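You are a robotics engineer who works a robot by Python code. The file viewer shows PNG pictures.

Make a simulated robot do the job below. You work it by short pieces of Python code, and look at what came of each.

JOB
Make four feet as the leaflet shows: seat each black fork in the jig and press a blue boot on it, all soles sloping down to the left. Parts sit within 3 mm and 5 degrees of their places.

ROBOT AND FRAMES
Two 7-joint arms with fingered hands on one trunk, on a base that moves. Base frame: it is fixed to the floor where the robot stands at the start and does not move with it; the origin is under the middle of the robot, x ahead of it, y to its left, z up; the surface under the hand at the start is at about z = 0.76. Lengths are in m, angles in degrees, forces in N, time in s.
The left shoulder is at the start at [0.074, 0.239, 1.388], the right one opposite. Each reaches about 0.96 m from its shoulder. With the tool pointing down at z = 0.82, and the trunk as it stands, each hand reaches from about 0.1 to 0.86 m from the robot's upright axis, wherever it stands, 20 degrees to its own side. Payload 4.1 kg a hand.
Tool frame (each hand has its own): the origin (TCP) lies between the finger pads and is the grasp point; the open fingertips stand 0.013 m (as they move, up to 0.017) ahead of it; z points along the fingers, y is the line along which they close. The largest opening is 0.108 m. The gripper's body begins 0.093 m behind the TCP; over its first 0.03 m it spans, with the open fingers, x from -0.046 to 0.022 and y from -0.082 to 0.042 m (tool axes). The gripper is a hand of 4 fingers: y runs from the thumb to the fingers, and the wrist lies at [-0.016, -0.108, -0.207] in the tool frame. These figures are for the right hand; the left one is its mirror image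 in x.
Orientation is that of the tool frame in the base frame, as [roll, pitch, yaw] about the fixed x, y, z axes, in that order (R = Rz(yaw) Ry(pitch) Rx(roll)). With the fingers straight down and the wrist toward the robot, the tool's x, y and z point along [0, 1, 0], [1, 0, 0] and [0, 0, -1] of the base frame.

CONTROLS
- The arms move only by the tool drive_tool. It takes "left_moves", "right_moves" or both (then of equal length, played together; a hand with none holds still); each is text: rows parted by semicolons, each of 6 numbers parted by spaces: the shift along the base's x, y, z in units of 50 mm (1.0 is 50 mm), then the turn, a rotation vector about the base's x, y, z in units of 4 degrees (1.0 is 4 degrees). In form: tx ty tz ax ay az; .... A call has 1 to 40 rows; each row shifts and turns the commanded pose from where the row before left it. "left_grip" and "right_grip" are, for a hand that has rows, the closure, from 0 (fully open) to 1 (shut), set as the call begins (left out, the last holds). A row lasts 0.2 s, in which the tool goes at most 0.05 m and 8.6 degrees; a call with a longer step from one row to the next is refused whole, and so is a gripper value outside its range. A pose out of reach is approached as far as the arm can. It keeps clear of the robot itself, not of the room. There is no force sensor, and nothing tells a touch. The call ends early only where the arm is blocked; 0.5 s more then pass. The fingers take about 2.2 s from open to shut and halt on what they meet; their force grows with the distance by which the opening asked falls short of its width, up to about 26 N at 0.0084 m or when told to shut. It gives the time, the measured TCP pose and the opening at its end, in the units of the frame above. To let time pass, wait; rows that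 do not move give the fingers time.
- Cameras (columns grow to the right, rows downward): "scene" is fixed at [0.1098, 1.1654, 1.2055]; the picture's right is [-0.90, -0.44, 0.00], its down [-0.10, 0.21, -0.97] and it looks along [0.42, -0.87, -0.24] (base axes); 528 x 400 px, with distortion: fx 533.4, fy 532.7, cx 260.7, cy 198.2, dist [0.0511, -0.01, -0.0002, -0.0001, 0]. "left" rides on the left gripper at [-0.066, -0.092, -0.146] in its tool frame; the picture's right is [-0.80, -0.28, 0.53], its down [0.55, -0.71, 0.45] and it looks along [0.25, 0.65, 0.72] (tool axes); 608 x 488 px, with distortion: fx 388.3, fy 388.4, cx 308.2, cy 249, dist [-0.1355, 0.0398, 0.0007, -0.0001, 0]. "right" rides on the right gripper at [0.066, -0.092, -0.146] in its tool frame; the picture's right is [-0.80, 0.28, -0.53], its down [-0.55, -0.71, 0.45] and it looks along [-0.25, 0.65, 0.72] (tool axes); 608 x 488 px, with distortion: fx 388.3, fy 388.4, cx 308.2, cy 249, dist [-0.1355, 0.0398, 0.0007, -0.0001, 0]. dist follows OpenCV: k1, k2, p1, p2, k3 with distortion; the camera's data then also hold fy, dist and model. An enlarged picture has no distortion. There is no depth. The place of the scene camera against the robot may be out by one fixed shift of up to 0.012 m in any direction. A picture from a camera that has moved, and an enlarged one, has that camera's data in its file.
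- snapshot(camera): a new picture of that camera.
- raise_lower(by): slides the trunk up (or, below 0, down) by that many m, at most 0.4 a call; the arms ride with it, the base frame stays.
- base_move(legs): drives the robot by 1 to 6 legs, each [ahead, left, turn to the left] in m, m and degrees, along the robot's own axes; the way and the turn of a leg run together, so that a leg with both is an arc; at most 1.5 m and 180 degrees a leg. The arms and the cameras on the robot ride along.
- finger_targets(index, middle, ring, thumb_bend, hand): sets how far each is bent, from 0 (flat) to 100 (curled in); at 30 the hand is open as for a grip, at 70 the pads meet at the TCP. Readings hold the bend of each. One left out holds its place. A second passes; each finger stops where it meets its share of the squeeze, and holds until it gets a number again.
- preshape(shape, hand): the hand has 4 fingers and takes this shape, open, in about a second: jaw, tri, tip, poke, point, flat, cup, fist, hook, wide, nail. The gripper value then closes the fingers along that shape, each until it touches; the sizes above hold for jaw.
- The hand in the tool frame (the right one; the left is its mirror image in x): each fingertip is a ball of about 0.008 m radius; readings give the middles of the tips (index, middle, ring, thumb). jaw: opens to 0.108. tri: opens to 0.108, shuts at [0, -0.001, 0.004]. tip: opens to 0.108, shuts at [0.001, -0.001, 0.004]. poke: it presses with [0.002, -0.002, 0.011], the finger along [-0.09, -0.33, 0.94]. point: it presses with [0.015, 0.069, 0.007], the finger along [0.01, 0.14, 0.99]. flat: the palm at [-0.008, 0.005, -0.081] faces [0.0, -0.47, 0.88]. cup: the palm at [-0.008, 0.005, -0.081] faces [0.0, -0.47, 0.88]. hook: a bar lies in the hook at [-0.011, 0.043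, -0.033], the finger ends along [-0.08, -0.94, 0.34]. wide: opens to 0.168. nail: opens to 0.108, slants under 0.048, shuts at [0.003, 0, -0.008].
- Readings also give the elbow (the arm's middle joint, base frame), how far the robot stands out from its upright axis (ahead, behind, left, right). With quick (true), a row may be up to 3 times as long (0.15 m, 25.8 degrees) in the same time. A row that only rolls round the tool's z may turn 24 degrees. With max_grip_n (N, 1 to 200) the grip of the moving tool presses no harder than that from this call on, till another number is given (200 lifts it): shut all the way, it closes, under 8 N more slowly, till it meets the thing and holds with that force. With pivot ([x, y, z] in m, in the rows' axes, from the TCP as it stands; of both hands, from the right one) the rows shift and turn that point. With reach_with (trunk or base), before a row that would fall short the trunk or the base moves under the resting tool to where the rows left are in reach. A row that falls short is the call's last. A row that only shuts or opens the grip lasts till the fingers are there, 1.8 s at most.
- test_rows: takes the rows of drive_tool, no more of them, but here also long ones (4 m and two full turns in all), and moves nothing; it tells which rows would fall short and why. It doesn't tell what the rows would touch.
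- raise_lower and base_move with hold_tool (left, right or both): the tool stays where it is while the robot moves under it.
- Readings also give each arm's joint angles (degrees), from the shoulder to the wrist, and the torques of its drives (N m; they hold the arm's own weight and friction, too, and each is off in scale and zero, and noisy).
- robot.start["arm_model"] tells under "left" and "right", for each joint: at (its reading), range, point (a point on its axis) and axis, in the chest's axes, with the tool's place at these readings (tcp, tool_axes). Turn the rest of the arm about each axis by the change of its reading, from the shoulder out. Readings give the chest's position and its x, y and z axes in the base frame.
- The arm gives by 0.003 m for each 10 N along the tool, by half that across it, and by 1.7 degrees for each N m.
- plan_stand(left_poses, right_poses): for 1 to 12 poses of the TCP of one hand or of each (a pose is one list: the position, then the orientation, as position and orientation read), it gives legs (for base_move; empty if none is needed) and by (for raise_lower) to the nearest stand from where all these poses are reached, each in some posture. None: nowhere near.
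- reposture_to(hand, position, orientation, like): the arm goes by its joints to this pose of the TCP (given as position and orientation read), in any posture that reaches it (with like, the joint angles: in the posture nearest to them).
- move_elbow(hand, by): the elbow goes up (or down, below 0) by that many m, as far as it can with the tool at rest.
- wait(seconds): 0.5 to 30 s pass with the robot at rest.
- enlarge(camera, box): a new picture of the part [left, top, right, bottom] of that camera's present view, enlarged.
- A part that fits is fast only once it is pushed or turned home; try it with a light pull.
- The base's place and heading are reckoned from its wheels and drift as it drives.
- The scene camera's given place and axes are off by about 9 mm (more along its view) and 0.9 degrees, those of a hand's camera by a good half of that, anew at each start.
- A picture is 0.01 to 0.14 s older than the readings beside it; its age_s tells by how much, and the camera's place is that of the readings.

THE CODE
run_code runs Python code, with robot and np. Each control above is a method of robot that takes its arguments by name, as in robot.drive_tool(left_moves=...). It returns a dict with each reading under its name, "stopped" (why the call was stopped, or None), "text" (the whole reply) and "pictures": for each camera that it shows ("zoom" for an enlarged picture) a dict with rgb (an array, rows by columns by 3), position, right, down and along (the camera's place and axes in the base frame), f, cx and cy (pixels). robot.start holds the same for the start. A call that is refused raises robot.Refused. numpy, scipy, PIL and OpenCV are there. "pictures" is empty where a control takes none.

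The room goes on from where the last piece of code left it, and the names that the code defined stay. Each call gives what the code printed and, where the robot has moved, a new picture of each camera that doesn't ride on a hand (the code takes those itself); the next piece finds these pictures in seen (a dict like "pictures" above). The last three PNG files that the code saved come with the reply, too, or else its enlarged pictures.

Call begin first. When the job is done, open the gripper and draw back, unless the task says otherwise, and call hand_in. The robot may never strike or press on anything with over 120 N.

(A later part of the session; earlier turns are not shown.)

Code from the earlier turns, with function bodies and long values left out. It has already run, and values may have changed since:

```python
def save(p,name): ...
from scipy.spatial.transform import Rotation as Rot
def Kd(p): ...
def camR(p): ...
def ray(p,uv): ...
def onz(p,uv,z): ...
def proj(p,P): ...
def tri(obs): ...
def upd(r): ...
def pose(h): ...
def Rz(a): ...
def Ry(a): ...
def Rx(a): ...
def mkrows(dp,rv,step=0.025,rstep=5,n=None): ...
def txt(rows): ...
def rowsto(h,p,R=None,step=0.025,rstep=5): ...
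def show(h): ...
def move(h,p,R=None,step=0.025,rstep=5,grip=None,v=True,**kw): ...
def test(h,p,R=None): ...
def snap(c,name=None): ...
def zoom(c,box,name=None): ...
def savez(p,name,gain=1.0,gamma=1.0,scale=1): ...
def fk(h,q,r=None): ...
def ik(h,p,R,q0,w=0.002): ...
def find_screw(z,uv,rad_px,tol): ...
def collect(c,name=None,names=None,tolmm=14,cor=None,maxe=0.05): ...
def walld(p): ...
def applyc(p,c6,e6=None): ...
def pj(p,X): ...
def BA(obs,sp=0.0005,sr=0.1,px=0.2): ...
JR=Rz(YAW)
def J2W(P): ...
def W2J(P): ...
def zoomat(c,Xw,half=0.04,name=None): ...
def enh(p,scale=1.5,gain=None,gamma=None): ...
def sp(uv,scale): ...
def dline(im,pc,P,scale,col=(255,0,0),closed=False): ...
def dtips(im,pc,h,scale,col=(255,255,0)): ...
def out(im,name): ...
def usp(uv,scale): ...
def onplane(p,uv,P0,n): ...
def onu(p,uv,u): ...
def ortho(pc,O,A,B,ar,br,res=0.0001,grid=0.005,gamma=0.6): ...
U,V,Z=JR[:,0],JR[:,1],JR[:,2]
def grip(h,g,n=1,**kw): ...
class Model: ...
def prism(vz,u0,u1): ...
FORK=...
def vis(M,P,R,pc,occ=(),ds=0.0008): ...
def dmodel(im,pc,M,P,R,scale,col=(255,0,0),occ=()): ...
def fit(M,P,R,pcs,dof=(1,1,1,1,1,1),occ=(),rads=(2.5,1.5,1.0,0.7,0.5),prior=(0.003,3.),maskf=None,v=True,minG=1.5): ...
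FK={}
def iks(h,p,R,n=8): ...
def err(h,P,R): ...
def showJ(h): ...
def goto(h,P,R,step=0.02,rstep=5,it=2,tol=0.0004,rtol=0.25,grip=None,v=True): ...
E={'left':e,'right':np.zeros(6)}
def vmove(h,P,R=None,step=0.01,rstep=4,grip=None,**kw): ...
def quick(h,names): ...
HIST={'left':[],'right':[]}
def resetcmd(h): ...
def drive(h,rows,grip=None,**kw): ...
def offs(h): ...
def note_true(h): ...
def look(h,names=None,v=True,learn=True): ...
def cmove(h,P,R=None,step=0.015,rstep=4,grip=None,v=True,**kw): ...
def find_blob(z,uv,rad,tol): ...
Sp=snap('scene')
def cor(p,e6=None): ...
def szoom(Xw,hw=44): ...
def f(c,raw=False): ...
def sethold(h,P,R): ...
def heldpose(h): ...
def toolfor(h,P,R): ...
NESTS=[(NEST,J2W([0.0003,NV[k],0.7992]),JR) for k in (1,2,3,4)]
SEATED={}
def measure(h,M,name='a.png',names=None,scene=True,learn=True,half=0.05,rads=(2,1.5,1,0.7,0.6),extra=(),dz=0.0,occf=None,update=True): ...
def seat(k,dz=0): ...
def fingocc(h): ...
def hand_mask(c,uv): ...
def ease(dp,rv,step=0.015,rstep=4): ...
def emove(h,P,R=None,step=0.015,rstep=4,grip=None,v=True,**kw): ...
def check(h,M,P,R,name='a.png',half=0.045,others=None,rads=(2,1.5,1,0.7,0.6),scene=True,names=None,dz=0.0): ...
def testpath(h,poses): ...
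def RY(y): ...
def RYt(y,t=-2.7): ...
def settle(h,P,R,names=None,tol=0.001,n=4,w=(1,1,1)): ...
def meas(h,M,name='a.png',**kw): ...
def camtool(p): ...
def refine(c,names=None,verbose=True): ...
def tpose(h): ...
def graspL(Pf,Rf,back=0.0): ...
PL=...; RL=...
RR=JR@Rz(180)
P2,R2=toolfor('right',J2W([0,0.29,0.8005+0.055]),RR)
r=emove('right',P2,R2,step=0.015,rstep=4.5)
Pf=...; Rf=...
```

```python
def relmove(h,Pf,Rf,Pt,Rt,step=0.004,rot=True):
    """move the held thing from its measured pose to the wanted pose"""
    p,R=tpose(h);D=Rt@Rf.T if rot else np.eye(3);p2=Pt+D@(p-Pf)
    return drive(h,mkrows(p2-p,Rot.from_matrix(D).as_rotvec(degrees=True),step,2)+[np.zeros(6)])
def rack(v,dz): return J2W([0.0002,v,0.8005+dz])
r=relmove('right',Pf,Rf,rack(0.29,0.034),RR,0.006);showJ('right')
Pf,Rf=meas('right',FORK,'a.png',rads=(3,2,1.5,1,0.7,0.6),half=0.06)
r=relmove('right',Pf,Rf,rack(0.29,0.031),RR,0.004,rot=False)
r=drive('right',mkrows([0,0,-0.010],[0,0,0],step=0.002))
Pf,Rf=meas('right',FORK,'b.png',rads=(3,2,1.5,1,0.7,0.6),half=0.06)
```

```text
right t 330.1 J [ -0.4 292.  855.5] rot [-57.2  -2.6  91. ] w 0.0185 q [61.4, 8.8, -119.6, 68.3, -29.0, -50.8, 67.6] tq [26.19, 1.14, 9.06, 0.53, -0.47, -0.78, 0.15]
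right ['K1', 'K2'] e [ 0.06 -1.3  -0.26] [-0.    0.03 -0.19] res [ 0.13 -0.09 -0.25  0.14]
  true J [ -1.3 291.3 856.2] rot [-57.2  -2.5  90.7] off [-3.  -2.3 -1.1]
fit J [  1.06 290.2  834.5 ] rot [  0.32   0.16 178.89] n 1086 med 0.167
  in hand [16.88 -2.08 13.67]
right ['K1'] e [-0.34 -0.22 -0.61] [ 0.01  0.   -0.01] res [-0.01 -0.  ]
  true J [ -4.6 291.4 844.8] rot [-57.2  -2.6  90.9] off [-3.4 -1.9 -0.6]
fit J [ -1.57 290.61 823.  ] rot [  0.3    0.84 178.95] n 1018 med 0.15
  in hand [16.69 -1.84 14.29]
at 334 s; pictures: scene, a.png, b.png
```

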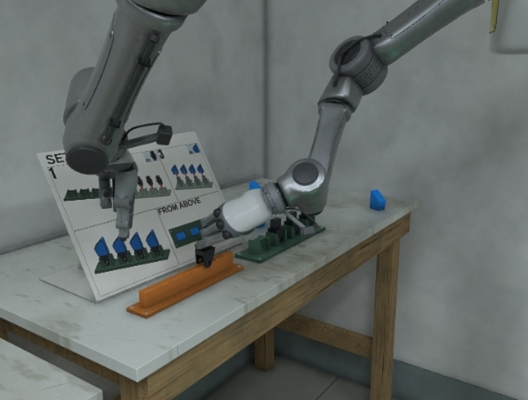

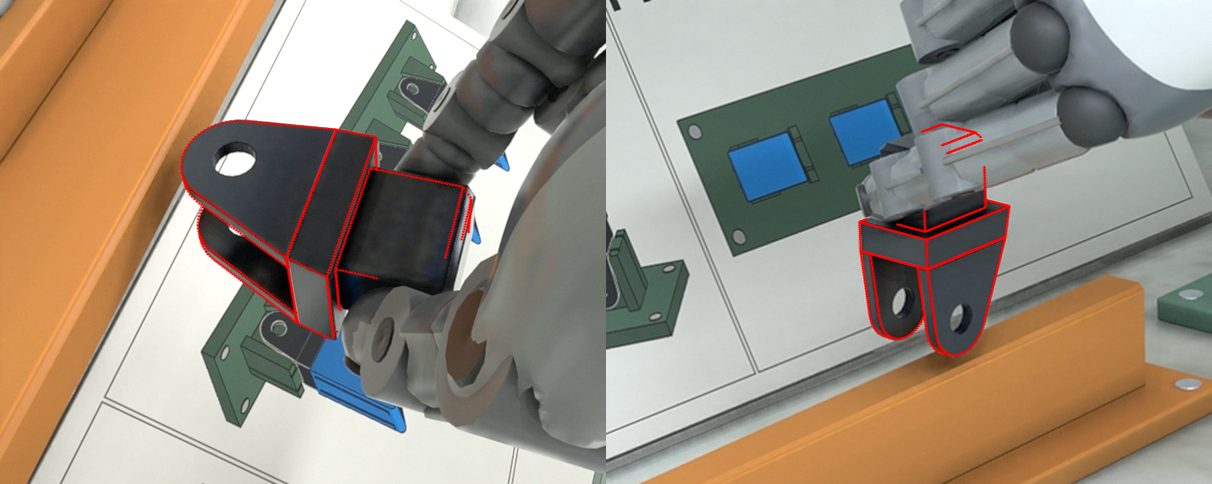

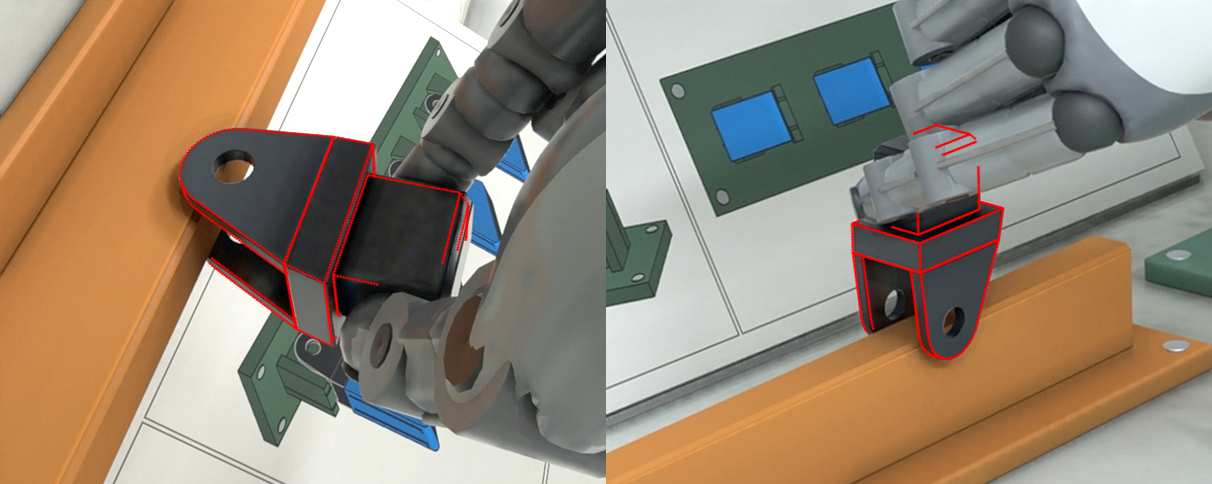

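```python
r=drive('right',mkrows(JR@np.array([0.0012,0,0]),[0,0,0],n=1)+mkrows([0,0,0.8005-Pf[2]],[0,0,0],step=0.003));showJ('right')
Pf,Rf=meas('right',FORK,'a.png',rads=(3,2,1.5,1,0.7,0.6),half=0.06,learn=False)
if Pf[2]<0.803:
    r=grip('right',0.62,3)
    p,R=tpose('right')
    r=drive('right',ease(-R[:,2]*0.035+[0,0,0.012],[0,0,0],step=0.007))
    r=drive('right',ease([0,0,0.05],[0,0,0],step=0.015))
    r=emove('right',J2W([-0.06,-0.12,0.97]),RY(20),step=0.03,rstep=6);print(r['right_elbow'])
    r=emove('right',J2W([-0.03,-0.27,0.98]),RY(20),step=0.03,rstep=6);print(r['right_elbow'],walld(r['right_elbow']))
    FK[4]=check('left',FORK,rack(0.29,0),RR,'b.png')
```

```text
right t 335.9 J [ -3.2 291.7 820.7] rot [-57.1  -2.4  90.9] w 0.0188 q [56.5, 6.7, -118.2, 60.1, -34.1, -47.0, 69.7] tq [24.79, 1.02, 8.23, 0.63, -0.25, -0.66, 0.24]
no screws
  true J [ -2.8 290.8 822.2] rot [-57.2  -2.6  90.8] off [-3.4 -1.9 -0.5]
fit J [ -0.36 289.93 800.81] rot [ -0.26   0.12 179.18] n 937 med 0.109
  in hand [16.63 -1.92 13.63]
grip 0.62 w 0.0399 [54.0, 93.0, 95.0, 55.0] [[0.0006, 0.0291, 0.0046], [-0.0088, -0.0042, -0.0507], [-0.0267, -0.008, -0.0597], [-0.0023, -0.0293, 0.0034]] None
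right t 346.3 J [ -60.6 -121.2  969.9] rot [ 0.1 -0.4 20.1] w 0.0399 q [42.4, 73.9, -90.7, 130.5, 2.4, -54.3, 92.9] tq [16.52, 11.07, 9.13, 3.01, -1.47, -0.23, 0.13]
[0.2748, -0.4232, 1.318]
right t 348.7 J [ -30.9 -269.   980.2] rot [ 0.2 -0.4 20.1] w 0.0399 q [37.4, 90.5, -88.6, 119.6, -1.5, -26.7, 93.9] tq [12.75, 14.05, 9.53, 1.27, -0.75, -0.25, 0.13]
[0.199, -0.4577, 1.3985] 0.13563585644010795
left ['J0', 'J1', 'K0', 'K1', 'K3'] e [ 0.31 -0.22  0.29] [-0.04 -0.02  0.11] res [-0.23  0.03  0.02 -0.06  0.09 -0.05  0.09  0.   -0.1   0.05]
  true J [-19.  498.4 931.6] rot [  0.1  -0.2 -44.9] off [ 1.7 -2.2  1.8]
fit J [  0.48 289.09 800.83] rot [  0.17   0.55 179.36] n 1230 med 0.139
at 349 s; pictures: scene, a.png, b.png
```

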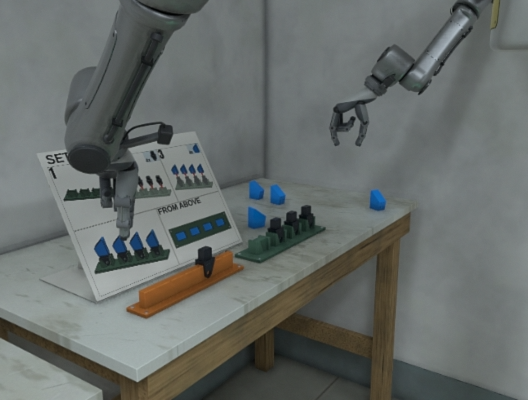

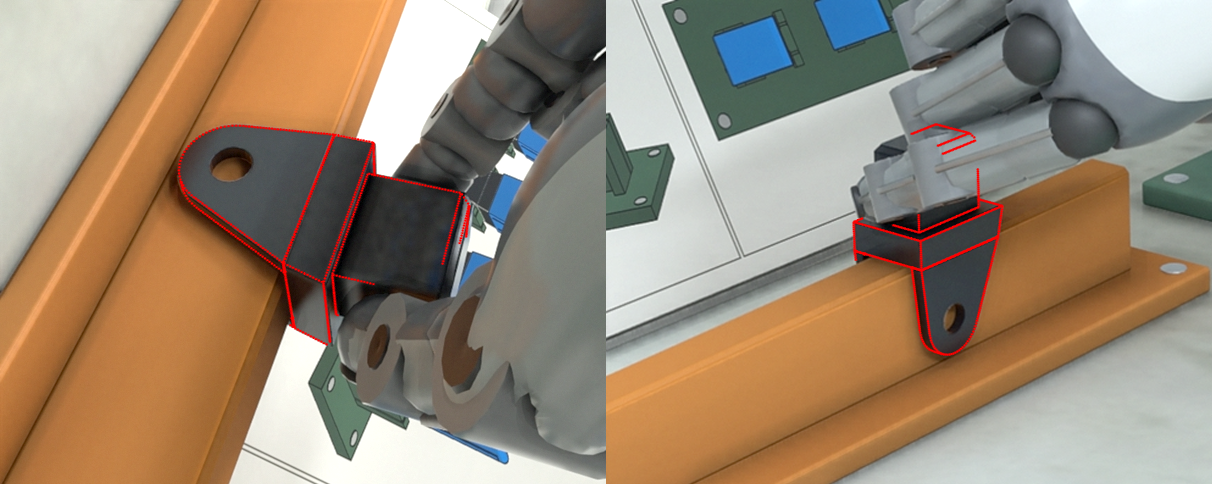

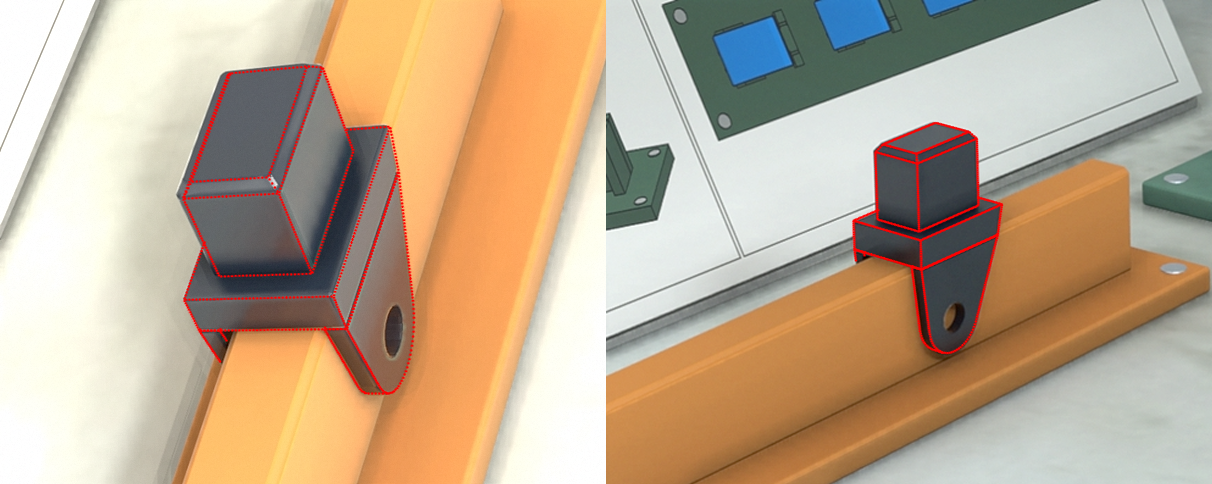

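```python
r=testpath('left',[(J2W([0,0.36,0.89]),RY(0)),(J2W([0,0.2893,0.872]),RYt(90)),(J2W([0,0.2893,0.823]),RYt(90))])
r=emove('left',J2W([0,0.36,0.89]),RY(0),step=0.03,rstep=6)
HIST['left'][:]=HIST['left'][-1:]
r=emove('left',J2W([0,0.2893,0.872]),RYt(90),step=0.03,rstep=6,grip=0.62)
FK[4]=check('left',FORK,J2W([0.0002,0.2893,0.8005]),RR,dz=0.01,half=0.06)
Pg=J2W([0.0004,0.2893+0.0008,0.8235])
r=emove('left',Pg,RYt(90),step=0.007)
d=settle('left',Pg,RYt(90),w=(1,0.6,0.6),n=4)
if np.linalg.norm(d)<0.002 and not r['stopped']:
    r=grip('left',1.0,1,max_grip_n=10); r=grip('left',1.0,2)
    sethold('left',J2W([0.0002,0.2893,0.8005]),RR)
    r=drive('left',ease([0,0,0.034],[0,0,0],step=0.005)); showJ('left')
    Pf,Rf=meas('left',FORK,'b.png',dz=0.005,rads=(3,2,1.5,1,0.7,0.6))
    r=upd(robot.wait(seconds=3)); print(r['left_width'],r['left_fingertips'])
    Pf,Rf=measure('left',FORK,'c.png',learn=False,dz=0.005)
```

```text
7 every row is in reach
left fingertips at the last pose, as now bent (base frame): [[0.653, 0.311, 0.821], [0.638, 0.28, 0.876], [0.619, 0.28, 0.883], [0.641, 0.259, 0.819]]
left t 351.7 J [  0.2 359.3 889.5] rot [ 0.3 -0.2  0. ] w 0.0401 q [75.1, 47.2, -128.3, 96.4, 1.3, -36.0, 126.6] tq [21.17, 8.5, 8.85, 0.74, -0.4, -0.33, -0.02]
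left t 356.4 J [  0.6 288.8 871.8] rot [ 0.4 -3.2 89.9] w 0.0422 q [66.3, 20.6, -101.5, 79.6, 58.4, -95.4, 163.2] tq [21.56, 6.3, 9.86, 1.35, -1.18, -0.66, 0.1]
left ['K3'] e [-0.17 -0.14 -0.17] [-0.01  0.01  0.01] res [0.   0.02]
  true J [  0.2 288.9 871.2] rot [ 0.4 -3.3 89.9] off [ 1.3 -2.1  0.7]
fit J [  1.13 288.54 800.84] rot [  1.05   1.46 179.  ] n 1188 med 0.166
left t 359.1 J [  0.6 291.7 822.7] rot [ 0.3 -3.  89.9] w 0.0422 q [62.7, 16.7, -104.0, 70.8, 56.5, -90.1, 161.4] tq [21.39, 4.27, 9.2, 0.9, -1.16, -0.57, 0.12]
  err [-0.9  0.4 -2. ] 0.3
  err [-0.5  2.2  0.4] 0.25
  err [-0.3  0.4  0.3] 0.2
grip 1.0 w 0.0209 [63.0, 97.0, 98.0, 61.0] [[0.0001, 0.0164, 0.0039], [0.0086, -0.0037, -0.0564], [0.0268, -0.007, -0.0649], [0.0, -0.0208, 0.0032]] None
grip 1.0 w 0.0199 [63.0, 100.0, 100.0, 62.0] [[0.0001, 0.0164, 0.0039], [0.0091, -0.0022, -0.063], [0.0278, -0.0041, -0.0713], [0.0, -0.0208, 0.0032]] None
  in hand [-0.17 -2.23 23.26]
left t 367.8 J [  2.  290.9 859.5] rot [ 0.  -2.6 89.9] w 0.0199 q [65.2, 20.1, -102.2, 77.8, 57.5, -93.4, 163.0] tq [21.47, 5.61, 10.37, 1.62, -1.2, -0.61, 0.12]
left ['K3'] e [-0.44 -0.64 -1.67] [-0.05  0.02  0.01] res [0.01 0.06]
  true J [  0.8 290.5 857.6] rot [ 0.  -2.6 90. ] off [ 0.9 -0.9 -0.2]
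fit J [  2.29 289.18 834.31] rot [  -1.1    -1.55 -179.16] n 1060 med 0.177
  in hand [-1.49 -2.39 23.17]
0.0199 [[0.0001, 0.0164, 0.0039], [0.0096, -0.0017, -0.0634], [0.0278, -0.0041, -0.0713], [0.0, -0.0208, 0.0032]]
left ['K3'] e [-0.4  -0.63 -1.58] [-0.05  0.02  0.01] res [0.02 0.06]
  true J [  0.8 290.4 857.6] rot [ 0.  -2.6 89.9] off [ 0.9 -0.9 -0.2]
fit J [  2.4  289.01 834.45] rot [  -0.85   -1.38 -179.33] n 1063 med 0.175
  in hand [-1.63 -2.46 23.1 ]
at 371 s; pictures: scene, a.png, b.png, c.png
```

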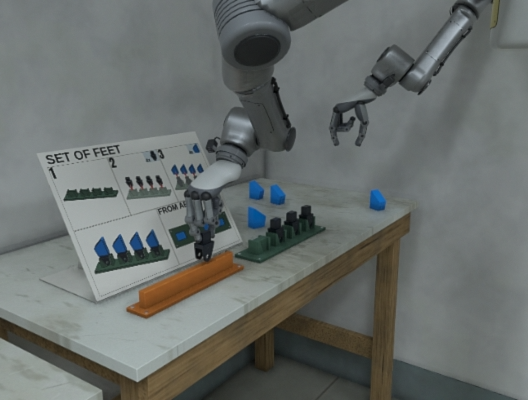

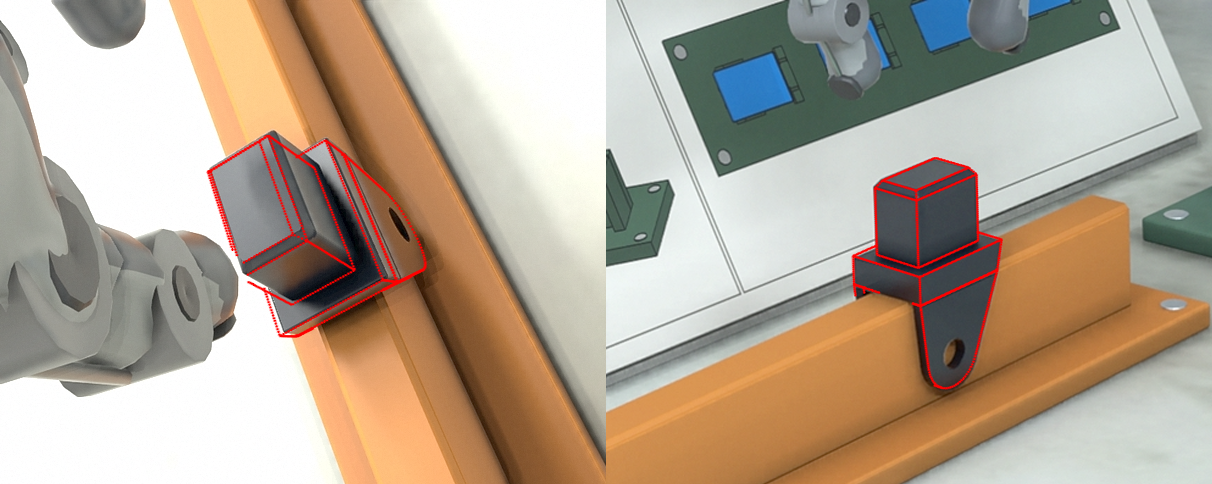

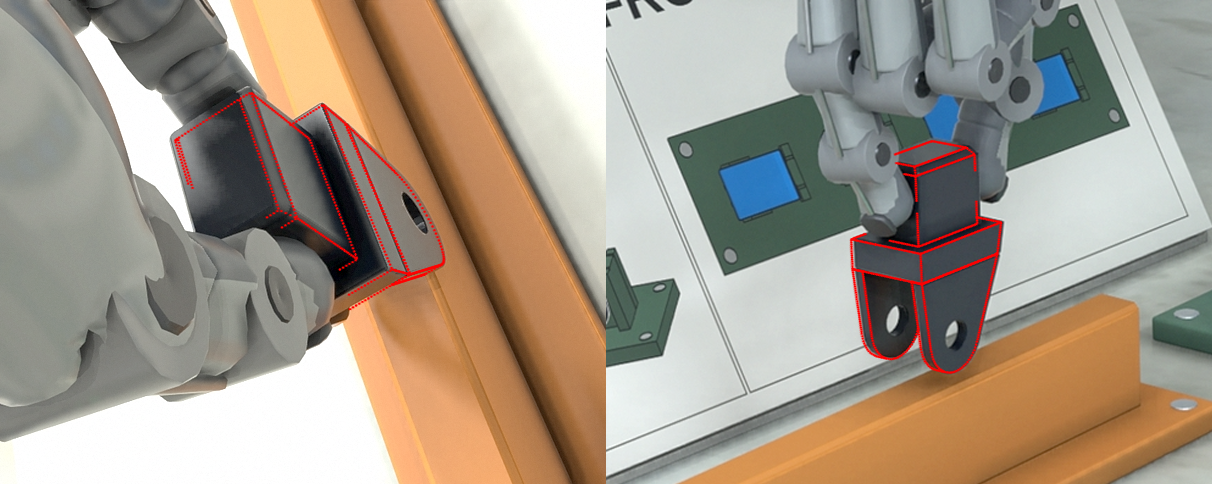

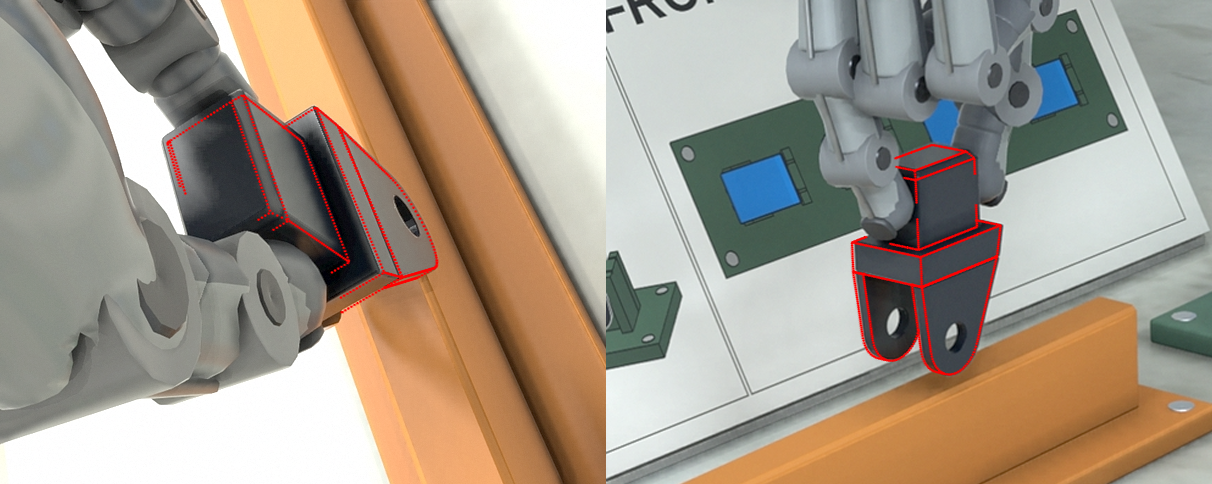

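```python
r=emove('left',*toolfor('left',J2W([0.003,0.289,0.850]),JR@Rz(180)),step=0.01)
r=emove('left',*toolfor('left',J2W([0.003,0.23,0.855]),JR@Rz(90)),step=0.015,rstep=5)
if r['left_width']>0.012 and not r['stopped']:
    r=emove('left',*toolfor('left',J2W([0.003,0.15,0.855]),JR),step=0.015,rstep=5)
if r['left_width']>0.012 and not r['stopped']:
    r=emove('left',*toolfor('left',seat(1,0.043),JR),step=0.012)
    Pf,Rf=meas('left',FORK,rads=(3,2,1.5,1,0.7,0.6))
    r=relmove('left',Pf,Rf,seat(1,0.033),JR)
    Pf,Rf=meas('left',FORK,rads=(3,2,1.5,1,0.7,0.6))
```

```text
left t 372.4 J [  0.7 291.2 873.1] rot [-1.6 -2.1 89.4] w 0.0199 q [65.9, 22.2, -101.5, 81.9, 56.3, -94.1, 164.7] tq [21.43, 5.27, 10.68, 1.24, -1.03, -0.58, 0.01]
left t 377.9 J [  4.2 234.5 879.9] rot [-1.4 -2.5 -0.5] w 0.0205 q [73.3, 34.3, -124.3, 96.0, 5.8, -47.2, 127.4] tq [21.55, 7.25, 10.3, 1.53, -0.75, -0.38, 0.09]
left t 383.4 J [  4.8 148.6 879.6] rot [ -1.1  -2.3 -90.6] w 0.0205 q [68.4, 25.7, -110.1, 57.5, -24.0, 37.5, 79.4] tq [23.36, 7.67, 11.01, -0.12, 1.2, 0.26, 0.12]
left t 385.1 J [  1.4 103.6 865.8] rot [ -1.2  -2.3 -90.5] w 0.0205 q [68.0, 20.0, -110.9, 54.2, -23.7, 35.6, 81.4] tq [22.73, 6.58, 10.87, 0.39, 1.03, 0.14, 0.01]
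left ['J0', 'J1', 'J3'] e [-0.02 -1.4  -0.24] [-0.02  0.01 -0.05] res [-0.26  0.05  0.18 -0.04  0.03 -0.04]
  true J [  1.7 102.3 865.6] rot [ -1.3  -2.4 -90.6] off [ 0.3 -0.9  0.4]
fit J [ -0.56 103.54 842.18] rot [ 0.59 -0.18 -1.13] n 1050 med 0.175
  in hand [-1.73 -2.23 23.34]
left ['J0', 'J1', 'J3'] e [-0.14 -0.58  0.16] [-0.08  0.04 -0.03] res [-0.21  0.01  0.19  0.01  0.01 -0.09]
  true J [  3.  103.5 857.2] rot [ -1.4  -3.  -89.7] off [ 0.6 -0.7  1.2]
fit J [  0.67 104.83 834.12] rot [-0.3  -0.03 -0.18] n 1046 med 0.17
  in hand [-1.8  -2.51 23.06]
at 387 s; pictures: scene, a.png
```

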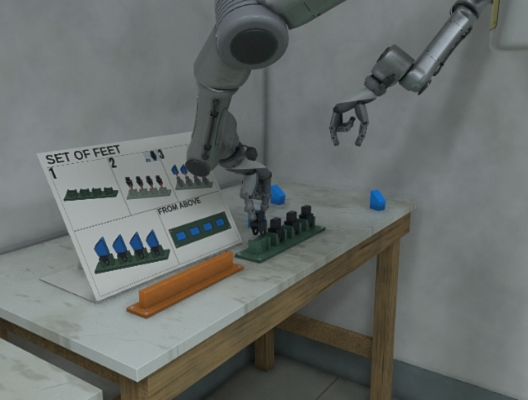

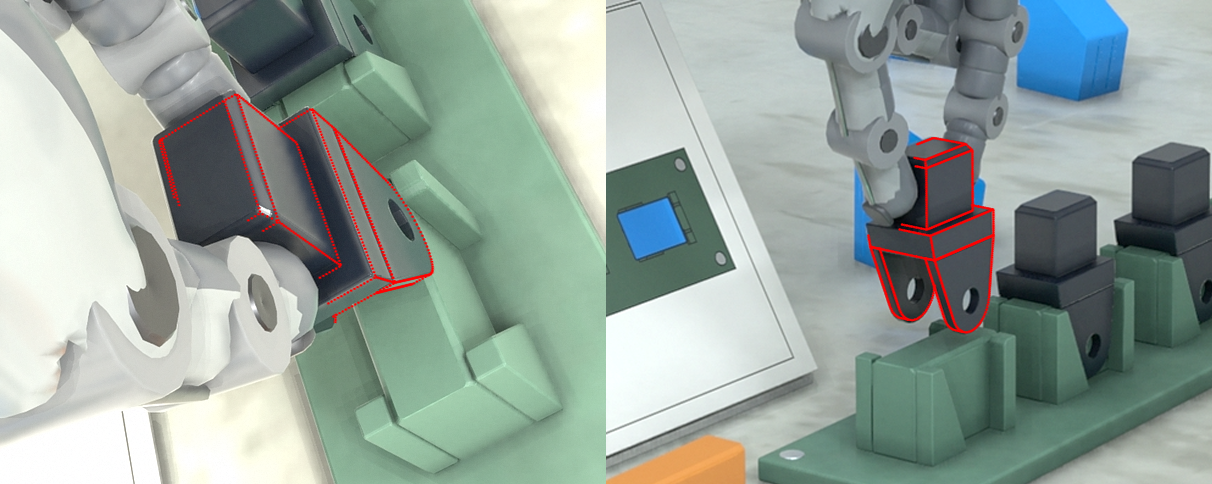

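```python
r=drive('left',mkrows(JR@np.array([-0.0005,-0.0006,-0.002]),[0,0,0],n=1)+[np.zeros(6)]+mkrows([0,0,-0.010],[0,0,0],step=0.002))
Pf,Rf=meas('left',FORK,'a.png',learn=False,rads=(3,2,1.5,1,0.7,0.6))
tilt=np.degrees(np.linalg.norm(Rot.from_matrix(JR.T@Rf).as_rotvec()))
if Pf[2]<0.8245 and tilt<3:
    d=W2J(seat(1))-W2J(Pf)
    r=drive('left',mkrows(JR@np.array([d[0]*0.7,d[1]*0.7,0]),[0,0,0],n=1)+mkrows([0,0,0.7992-Pf[2]-0.0007],[0,0,0],step=0.0025));showJ('left')
    Pf,Rf=meas('left',FORK,'b.png',learn=False,rads=(3,2,1.5,1,0.7,0.6))
    if abs(Pf[2]-0.7997)<0.001:
        r=grip('left',0.65,3)
        r=drive('left',ease([0,0,0.04],[0,0,0],step=0.008))
        r=emove('left',J2W([-0.01,0.18,0.885]),RY(-45),rstep=5)
        Pf,Rf=check('left',FORK,seat(1),JR,'c.png'); SEATED['F1']=(FORK,Pf,Rf)
```

```text
left ['J0', 'J1', 'J3'] e [-0.8  -1.84 -0.46] [-0.04  0.03  0.  ] res [-0.14  0.04  0.27 -0.06 -0.01 -0.02]
  true J [  2.1 100.9 844.8] rot [ -1.5  -3.  -89.6] off [ 0.6 -0.7  1.2]
fit J [ -0.2  101.9  821.43] rot [-0.23 -0.16 -0.5 ] n 1018 med 0.167
  in hand [-1.65 -2.23 23.32]
left t 392.5 J [  1.  103.1 823.2] rot [ -1.5  -3.  -89.6] w 0.0205 q [62.7, 15.6, -110.0, 44.3, -21.6, 38.4, 76.3] tq [21.85, 4.92, 7.73, 0.06, 0.75, 0.06, 0.04]
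left ['J0', 'J1', 'J3'] e [-0.19 -1.13 -0.08] [-0.05  0.03 -0.11] res [-0.24  0.04  0.2  -0.02  0.03 -0.08]
  true J [  2.3 103.1 823. ] rot [ -1.5  -3.1 -89.6] off [ 0.6 -0.7  1.2]
fit J [  0.02 104.37 800.35] rot [-0.1  -0.62 -0.32] n 871 med 0.122
  in hand [-1.72 -2.48 22.62]
grip 0.65 w 0.0368 [55.0, 94.0, 95.0, 56.0] [[0.0002, 0.0267, 0.0054], [0.0085, -0.0042, -0.0519], [0.0278, -0.0071, -0.0601], [0.0026, -0.0266, 0.0028]] None
left t 399.4 J [-10.2 181.4 885. ] rot [  0.1   0.  -45.1] w 0.0368 q [77.1, 33.3, -126.2, 86.2, -16.8, -11.8, 115.2] tq [22.27, 7.06, 9.96, 0.67, 0.14, -0.22, 0.1]
left ['J0', 'J1', 'J3', 'K1', 'K2'] e [-0.09 -0.35 -0.33] [-0.03  0.02 -0.05] res [-0.11  0.1   0.08  0.13  0.02 -0.03  0.08 -0.12 -0.04 -0.07]
  true J [-10.  181.1 886.2] rot [  0.2  -0.  -45. ] off [0.8 0.1 2.1]
fit J [  0.18 104.01 800.08] rot [ 0.28 -0.51 -0.34] n 1096 med 0.147
at 400 s; pictures: scene, a.png, b.png, c.png
```

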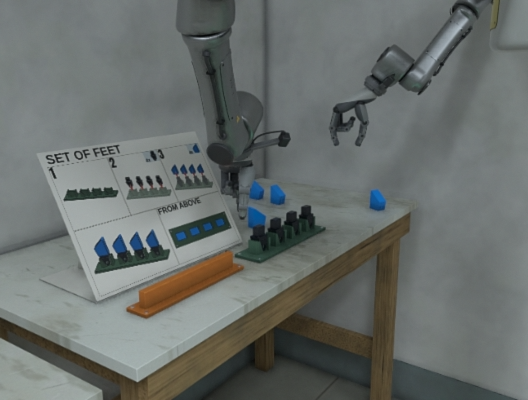

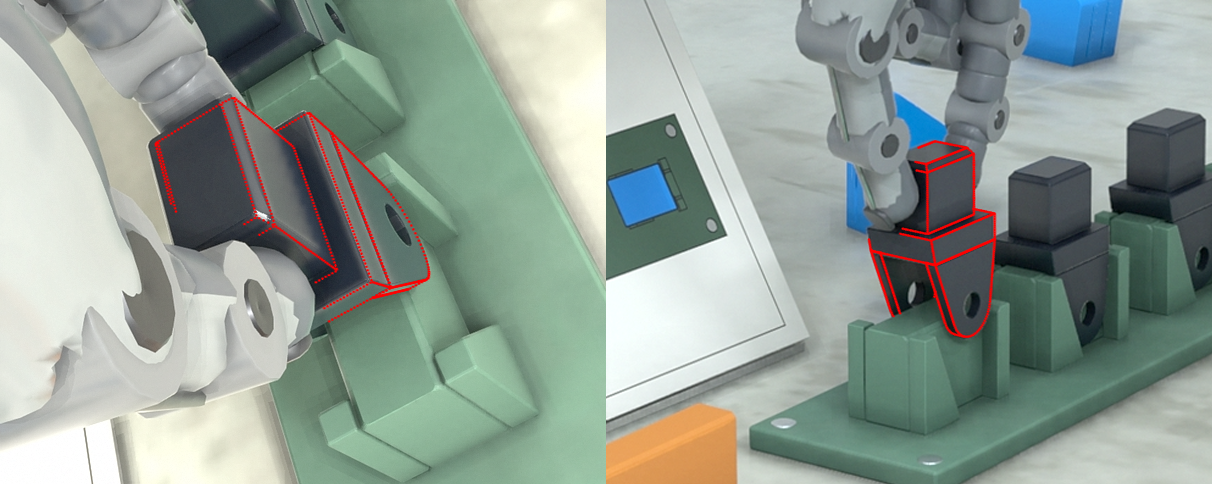

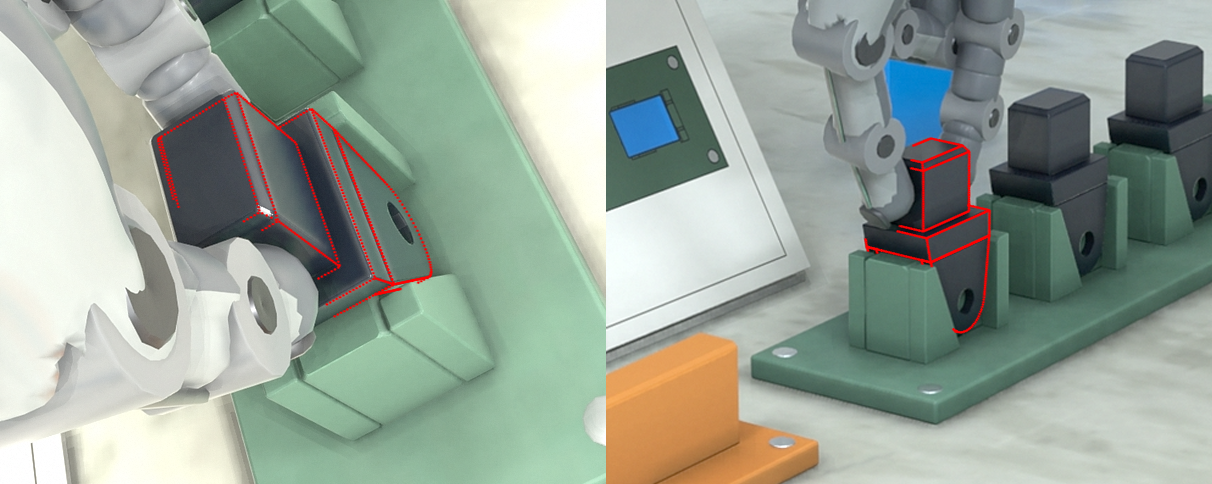

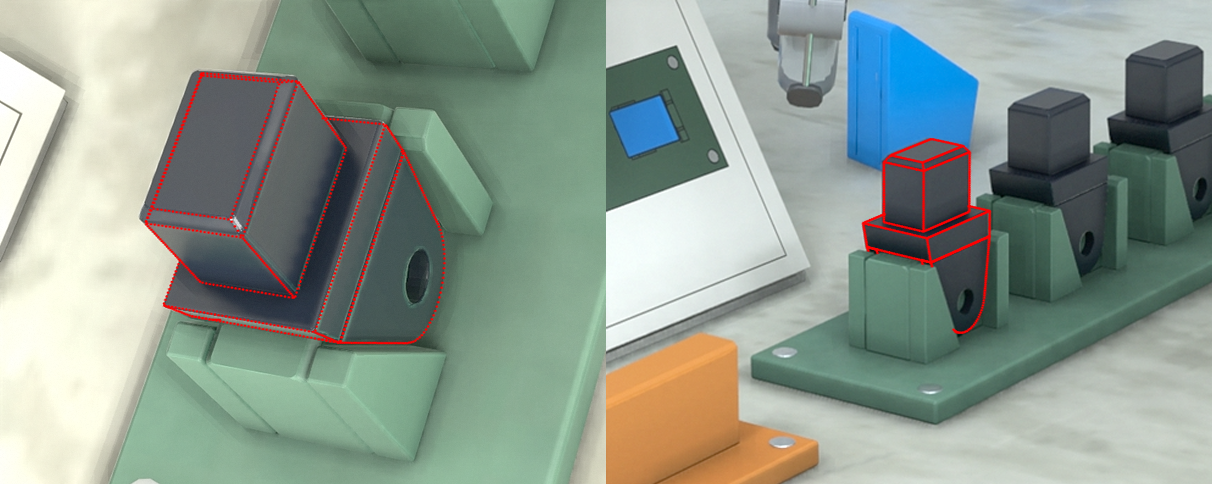

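```python
B1=onz(cor(Sp),[[256,225]],0.7606)[0];print(W2J(B1))
r=emove('left',J2W([0.03,0.10,0.90]),RY(-45),step=0.03)
upd(robot.wait(seconds=0.5));look('left')
zb1=cor(zoomat('left',B1+[0,0,0.025],0.055),E['left']);out(enh(zb1,1.5),'a.png')
zb2=cor(szoom(B1+[0,0,0.025]));out(enh(zb2,1.5),'b.png')
r=emove('right',J2W([0.02,-0.17,0.90]),RY(55),step=0.03,rstep=6);print(r['right_elbow'],walld(r['right_elbow']))
upd(robot.wait(seconds=0.5));look('right')
zb3=cor(zoomat('right',B1+[0,0,0.025],0.055),E['right']);out(enh(zb3,1.5),'c.png')
```

```text
[ 0.1412 -0.0789  0.7606]
left t 401.4 J [ 30.6  98.8 899.7] rot [  0.2   0.1 -45.1] w 0.0368 q [82.6, 21.4, -128.7, 78.7, -6.1, -10.4, 116.0] tq [22.63, 7.5, 10.16, -0.69, 0.13, -0.24, -0.01]
left ['J0', 'J1', 'J3'] e [-0.45  0.02 -0.02] [-0.01  0.03 -0.09] res [-0.09 -0.03  0.07  0.05  0.05 -0.02]
  true J [ 30.3  98.4 899.1] rot [  0.2  -0.  -45.1] off [ 0.8 -1.1  1.4]
right t 403.9 J [  21.  -170.5  899.6] rot [ 0.3  0.  55. ] w 0.0399 q [53.1, 71.1, -104.4, 98.6, 5.2, -3.4, 68.3] tq [20.83, 11.75, 10.05, 0.71, -0.33, 0.05, 0.15]
[0.3127, -0.406, 1.3386] 0.20745331862364813
right ['J0', 'J2', 'J3', 'K1'] e [ 0.32  0.61 -0.54] [-0.12 -0.01 -0.02] res [-0.12  0.06  0.03  0.02 -0.01 -0.09  0.08  0.02]
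  true J [  19.3 -170.1  899.5] rot [ 0.2  0.  54.9] off [-4.  -2.  -1.3]
at 404 s; pictures: scene, a.png, b.png, c.png
```

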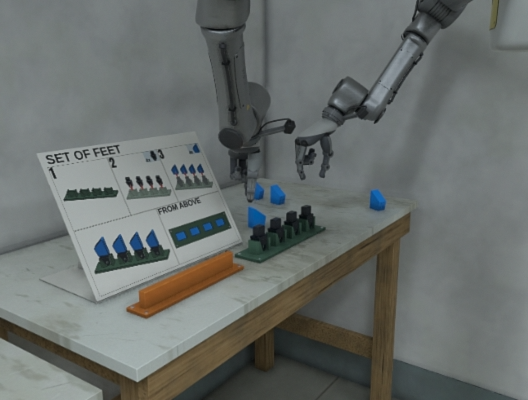

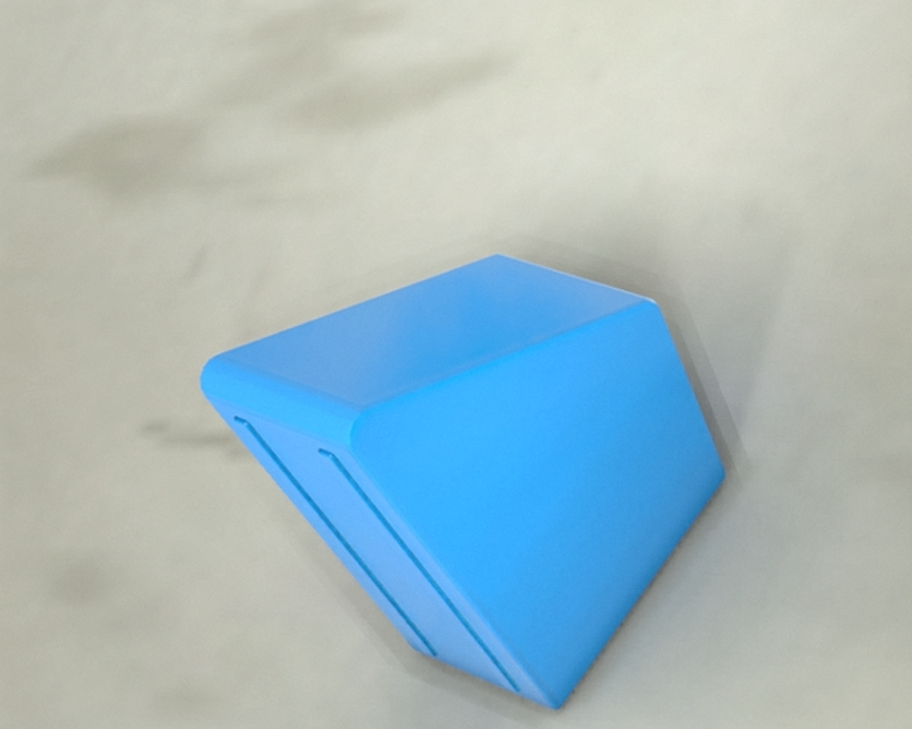

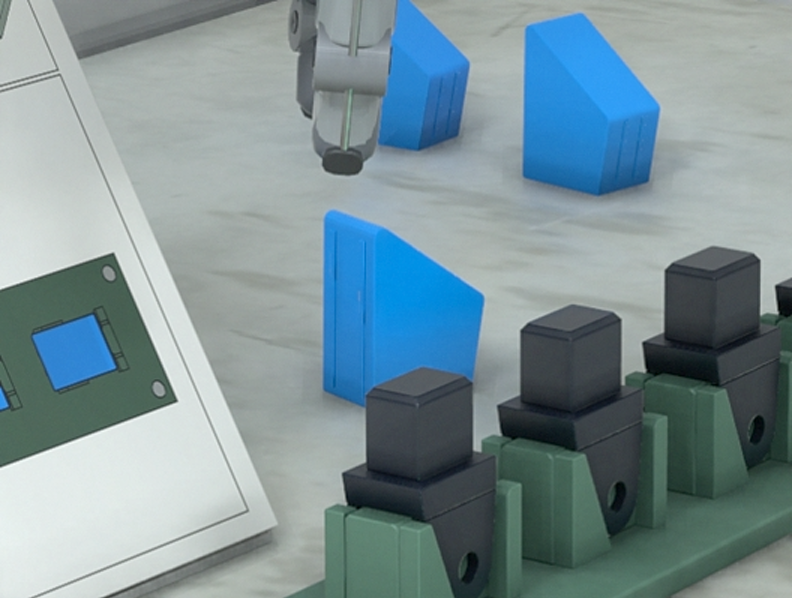

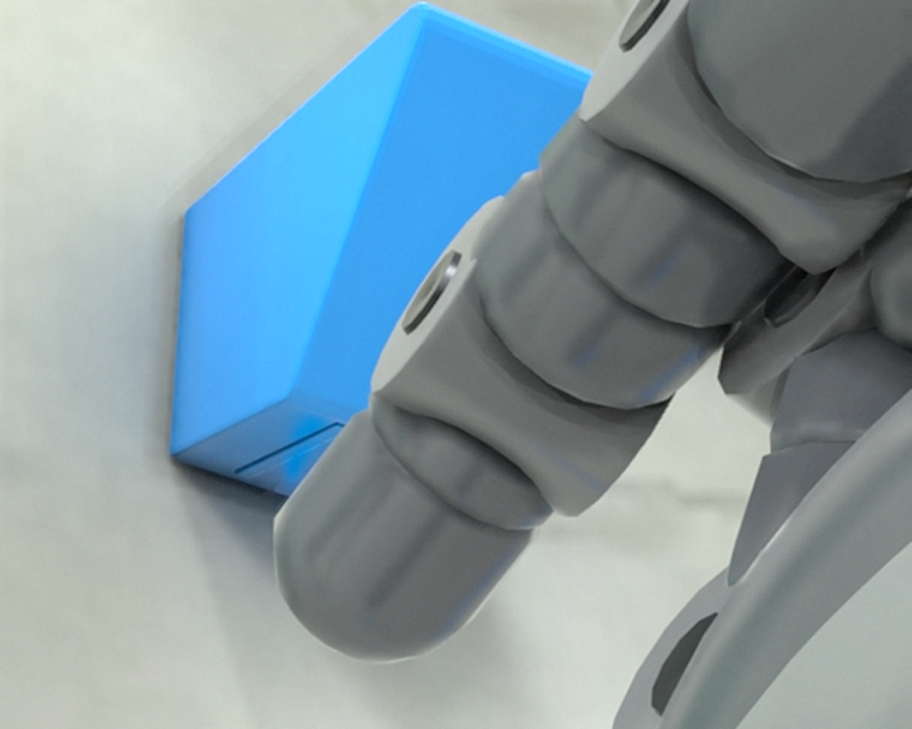

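```python
b=onz(zb1,usp([[557,710],[725,479],[413,650]],1.5),0.7606);print(W2J(b)*1e3,np.linalg.norm(b[1]-b[0]),np.linalg.norm(b[2]-b[0]))
vb=(b[1]-b[0])/np.linalg.norm(b[1]-b[0]);ub=np.cross(vb,Z);print(JR.T@vb,JR.T@ub,(b[2]-b[0])@ub,(b[2]-b[0])@vb)
a=ortho(zb1,b[0]*[1,1,0],vb,Z,(-0.01,0.055),(0.755,0.825),gamma=1.0)
a2=ortho(zb2,b[0]*[1,1,0],vb,Z,(-0.01,0.055),(0.755,0.825),gamma=1.0)
out(np.hstack([a,a2]),'a.png')
```

```text
[[125.5469 -46.4483 760.6   ]
 [114.1033 -80.4624 760.6   ]
 [150.492  -54.1891 760.6   ]] 0.035887517793053096 0.026118576236741933
[-0.3189 -0.9478  0.    ] [-0.9478  0.3189  0.    ] -0.026111271874944317 -0.0006176614827251718
at 404 s; pictures: a.png
```

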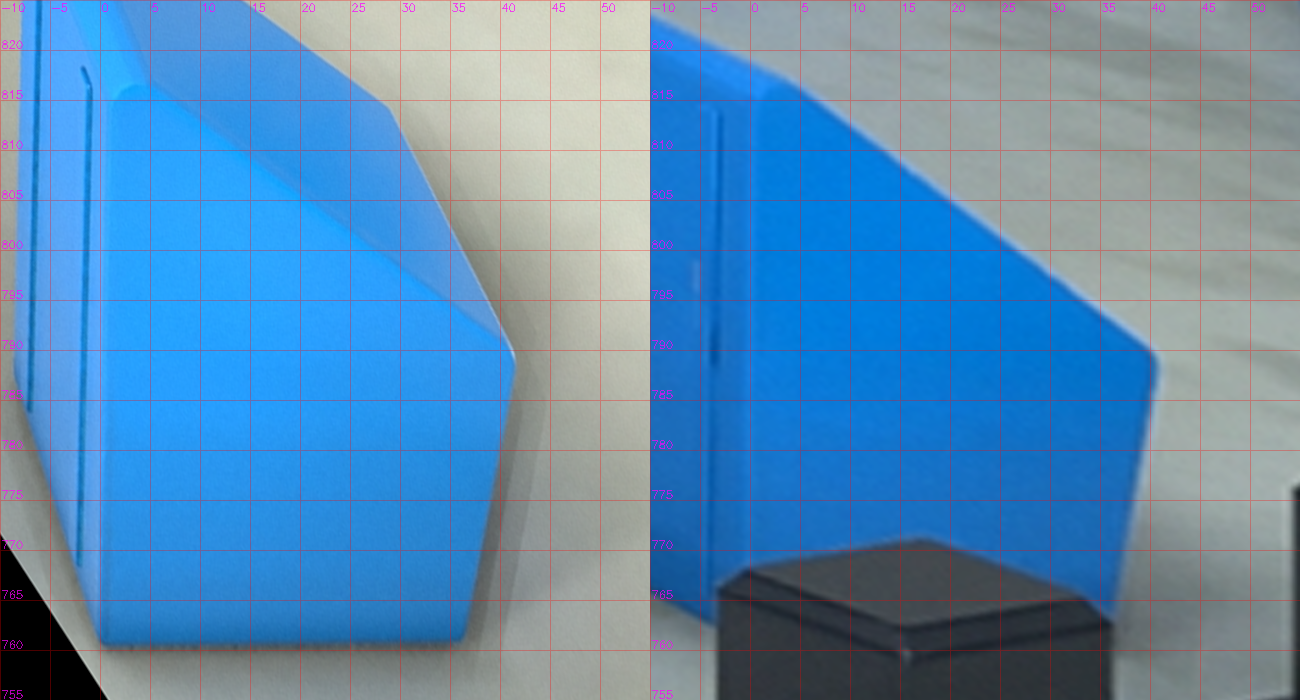

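```python
prof=[(-17.9,0),(17.9,0),(23.1,28.0),(22.6,29.3),(-13.2,55.3),(-15.0,56.0),(-17.0,55.3),(-17.9,53.5)]
BOOT=Model([prism(prof,-13,13)],minang=50)
def bootR(vdir):
    v=np.array([vdir[0],vdir[1],0.]);v/=np.linalg.norm(v);return np.array([np.cross(v,Z),v,Z]).T
P0=b[0]+0.0179*vb-0.013*ub
BT={}
BT[1]=fit(BOOT,P0,bootR(vb),[zb1,zb2],dof=(1,1,1,0,0,1),occ=NESTS+list(SEATED.values()),rads=(2,1.5,1,0.7))
ims=[]
for pc in (zb1,zb2):
    s=1.22 if pc['cam']=='scene' else 1.0
    im=enh(pc,s);dmodel(im,pc,BOOT,*BT[1],s);ims.append(im[:484,:606])
out(np.hstack(ims),'a.png')
r=emove('left',J2W([-0.04,0.36,0.93]),RY(-45),step=0.035)
r=emove('right',J2W([0.10,-0.36,0.96]),RY(10),step=0.03,rstep=6);print(r['right_elbow'],walld(r['right_elbow']))
upd(robot.wait(seconds=0.5));look('right')
pR=cor(snap('right'),E['right']);out(enh(pR,1.4),'b.png')
for uv in ([256,198],[278,203],[378,209]): print(W2J(onz(cor(Sp),[uv],0.7606)))
```

```text
fit J [132.75 -68.38 760.31] rot [  0.     0.   161.58] n 680 med 0.207
left t 407.6 J [-39.4 360.3 931.2] rot [  0.2   0.  -45.1] w 0.0368 q [70.5, 58.6, -117.3, 92.9, -19.1, 1.1, 99.0] tq [19.91, 9.73, 10.89, 1.16, 0.24, -0.04, 0.04]
right t 410.8 J [ 101.  -358.2  962.7] rot [ 0.2 -0.1 10.1] w 0.0399 q [48.0, 83.0, -93.5, 94.8, 21.3, -16.3, 83.2] tq [19.66, 15.29, 10.15, -0.81, -0.39, -0.12, 0.1]
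[0.2524, -0.4391, 1.3813] 0.1637819772104724
no screws
  true J [ 100.4 -358.8  962.2] rot [ 0.1 -0.  10. ] off [-3.4 -1.   0.7]
[[ 0.3171 -0.3209  0.7606]]
[[ 0.2221 -0.3084  0.7606]]
[[-0.0655 -0.4197  0.7606]]
at 411 s; pictures: scene, a.png, b.png
```

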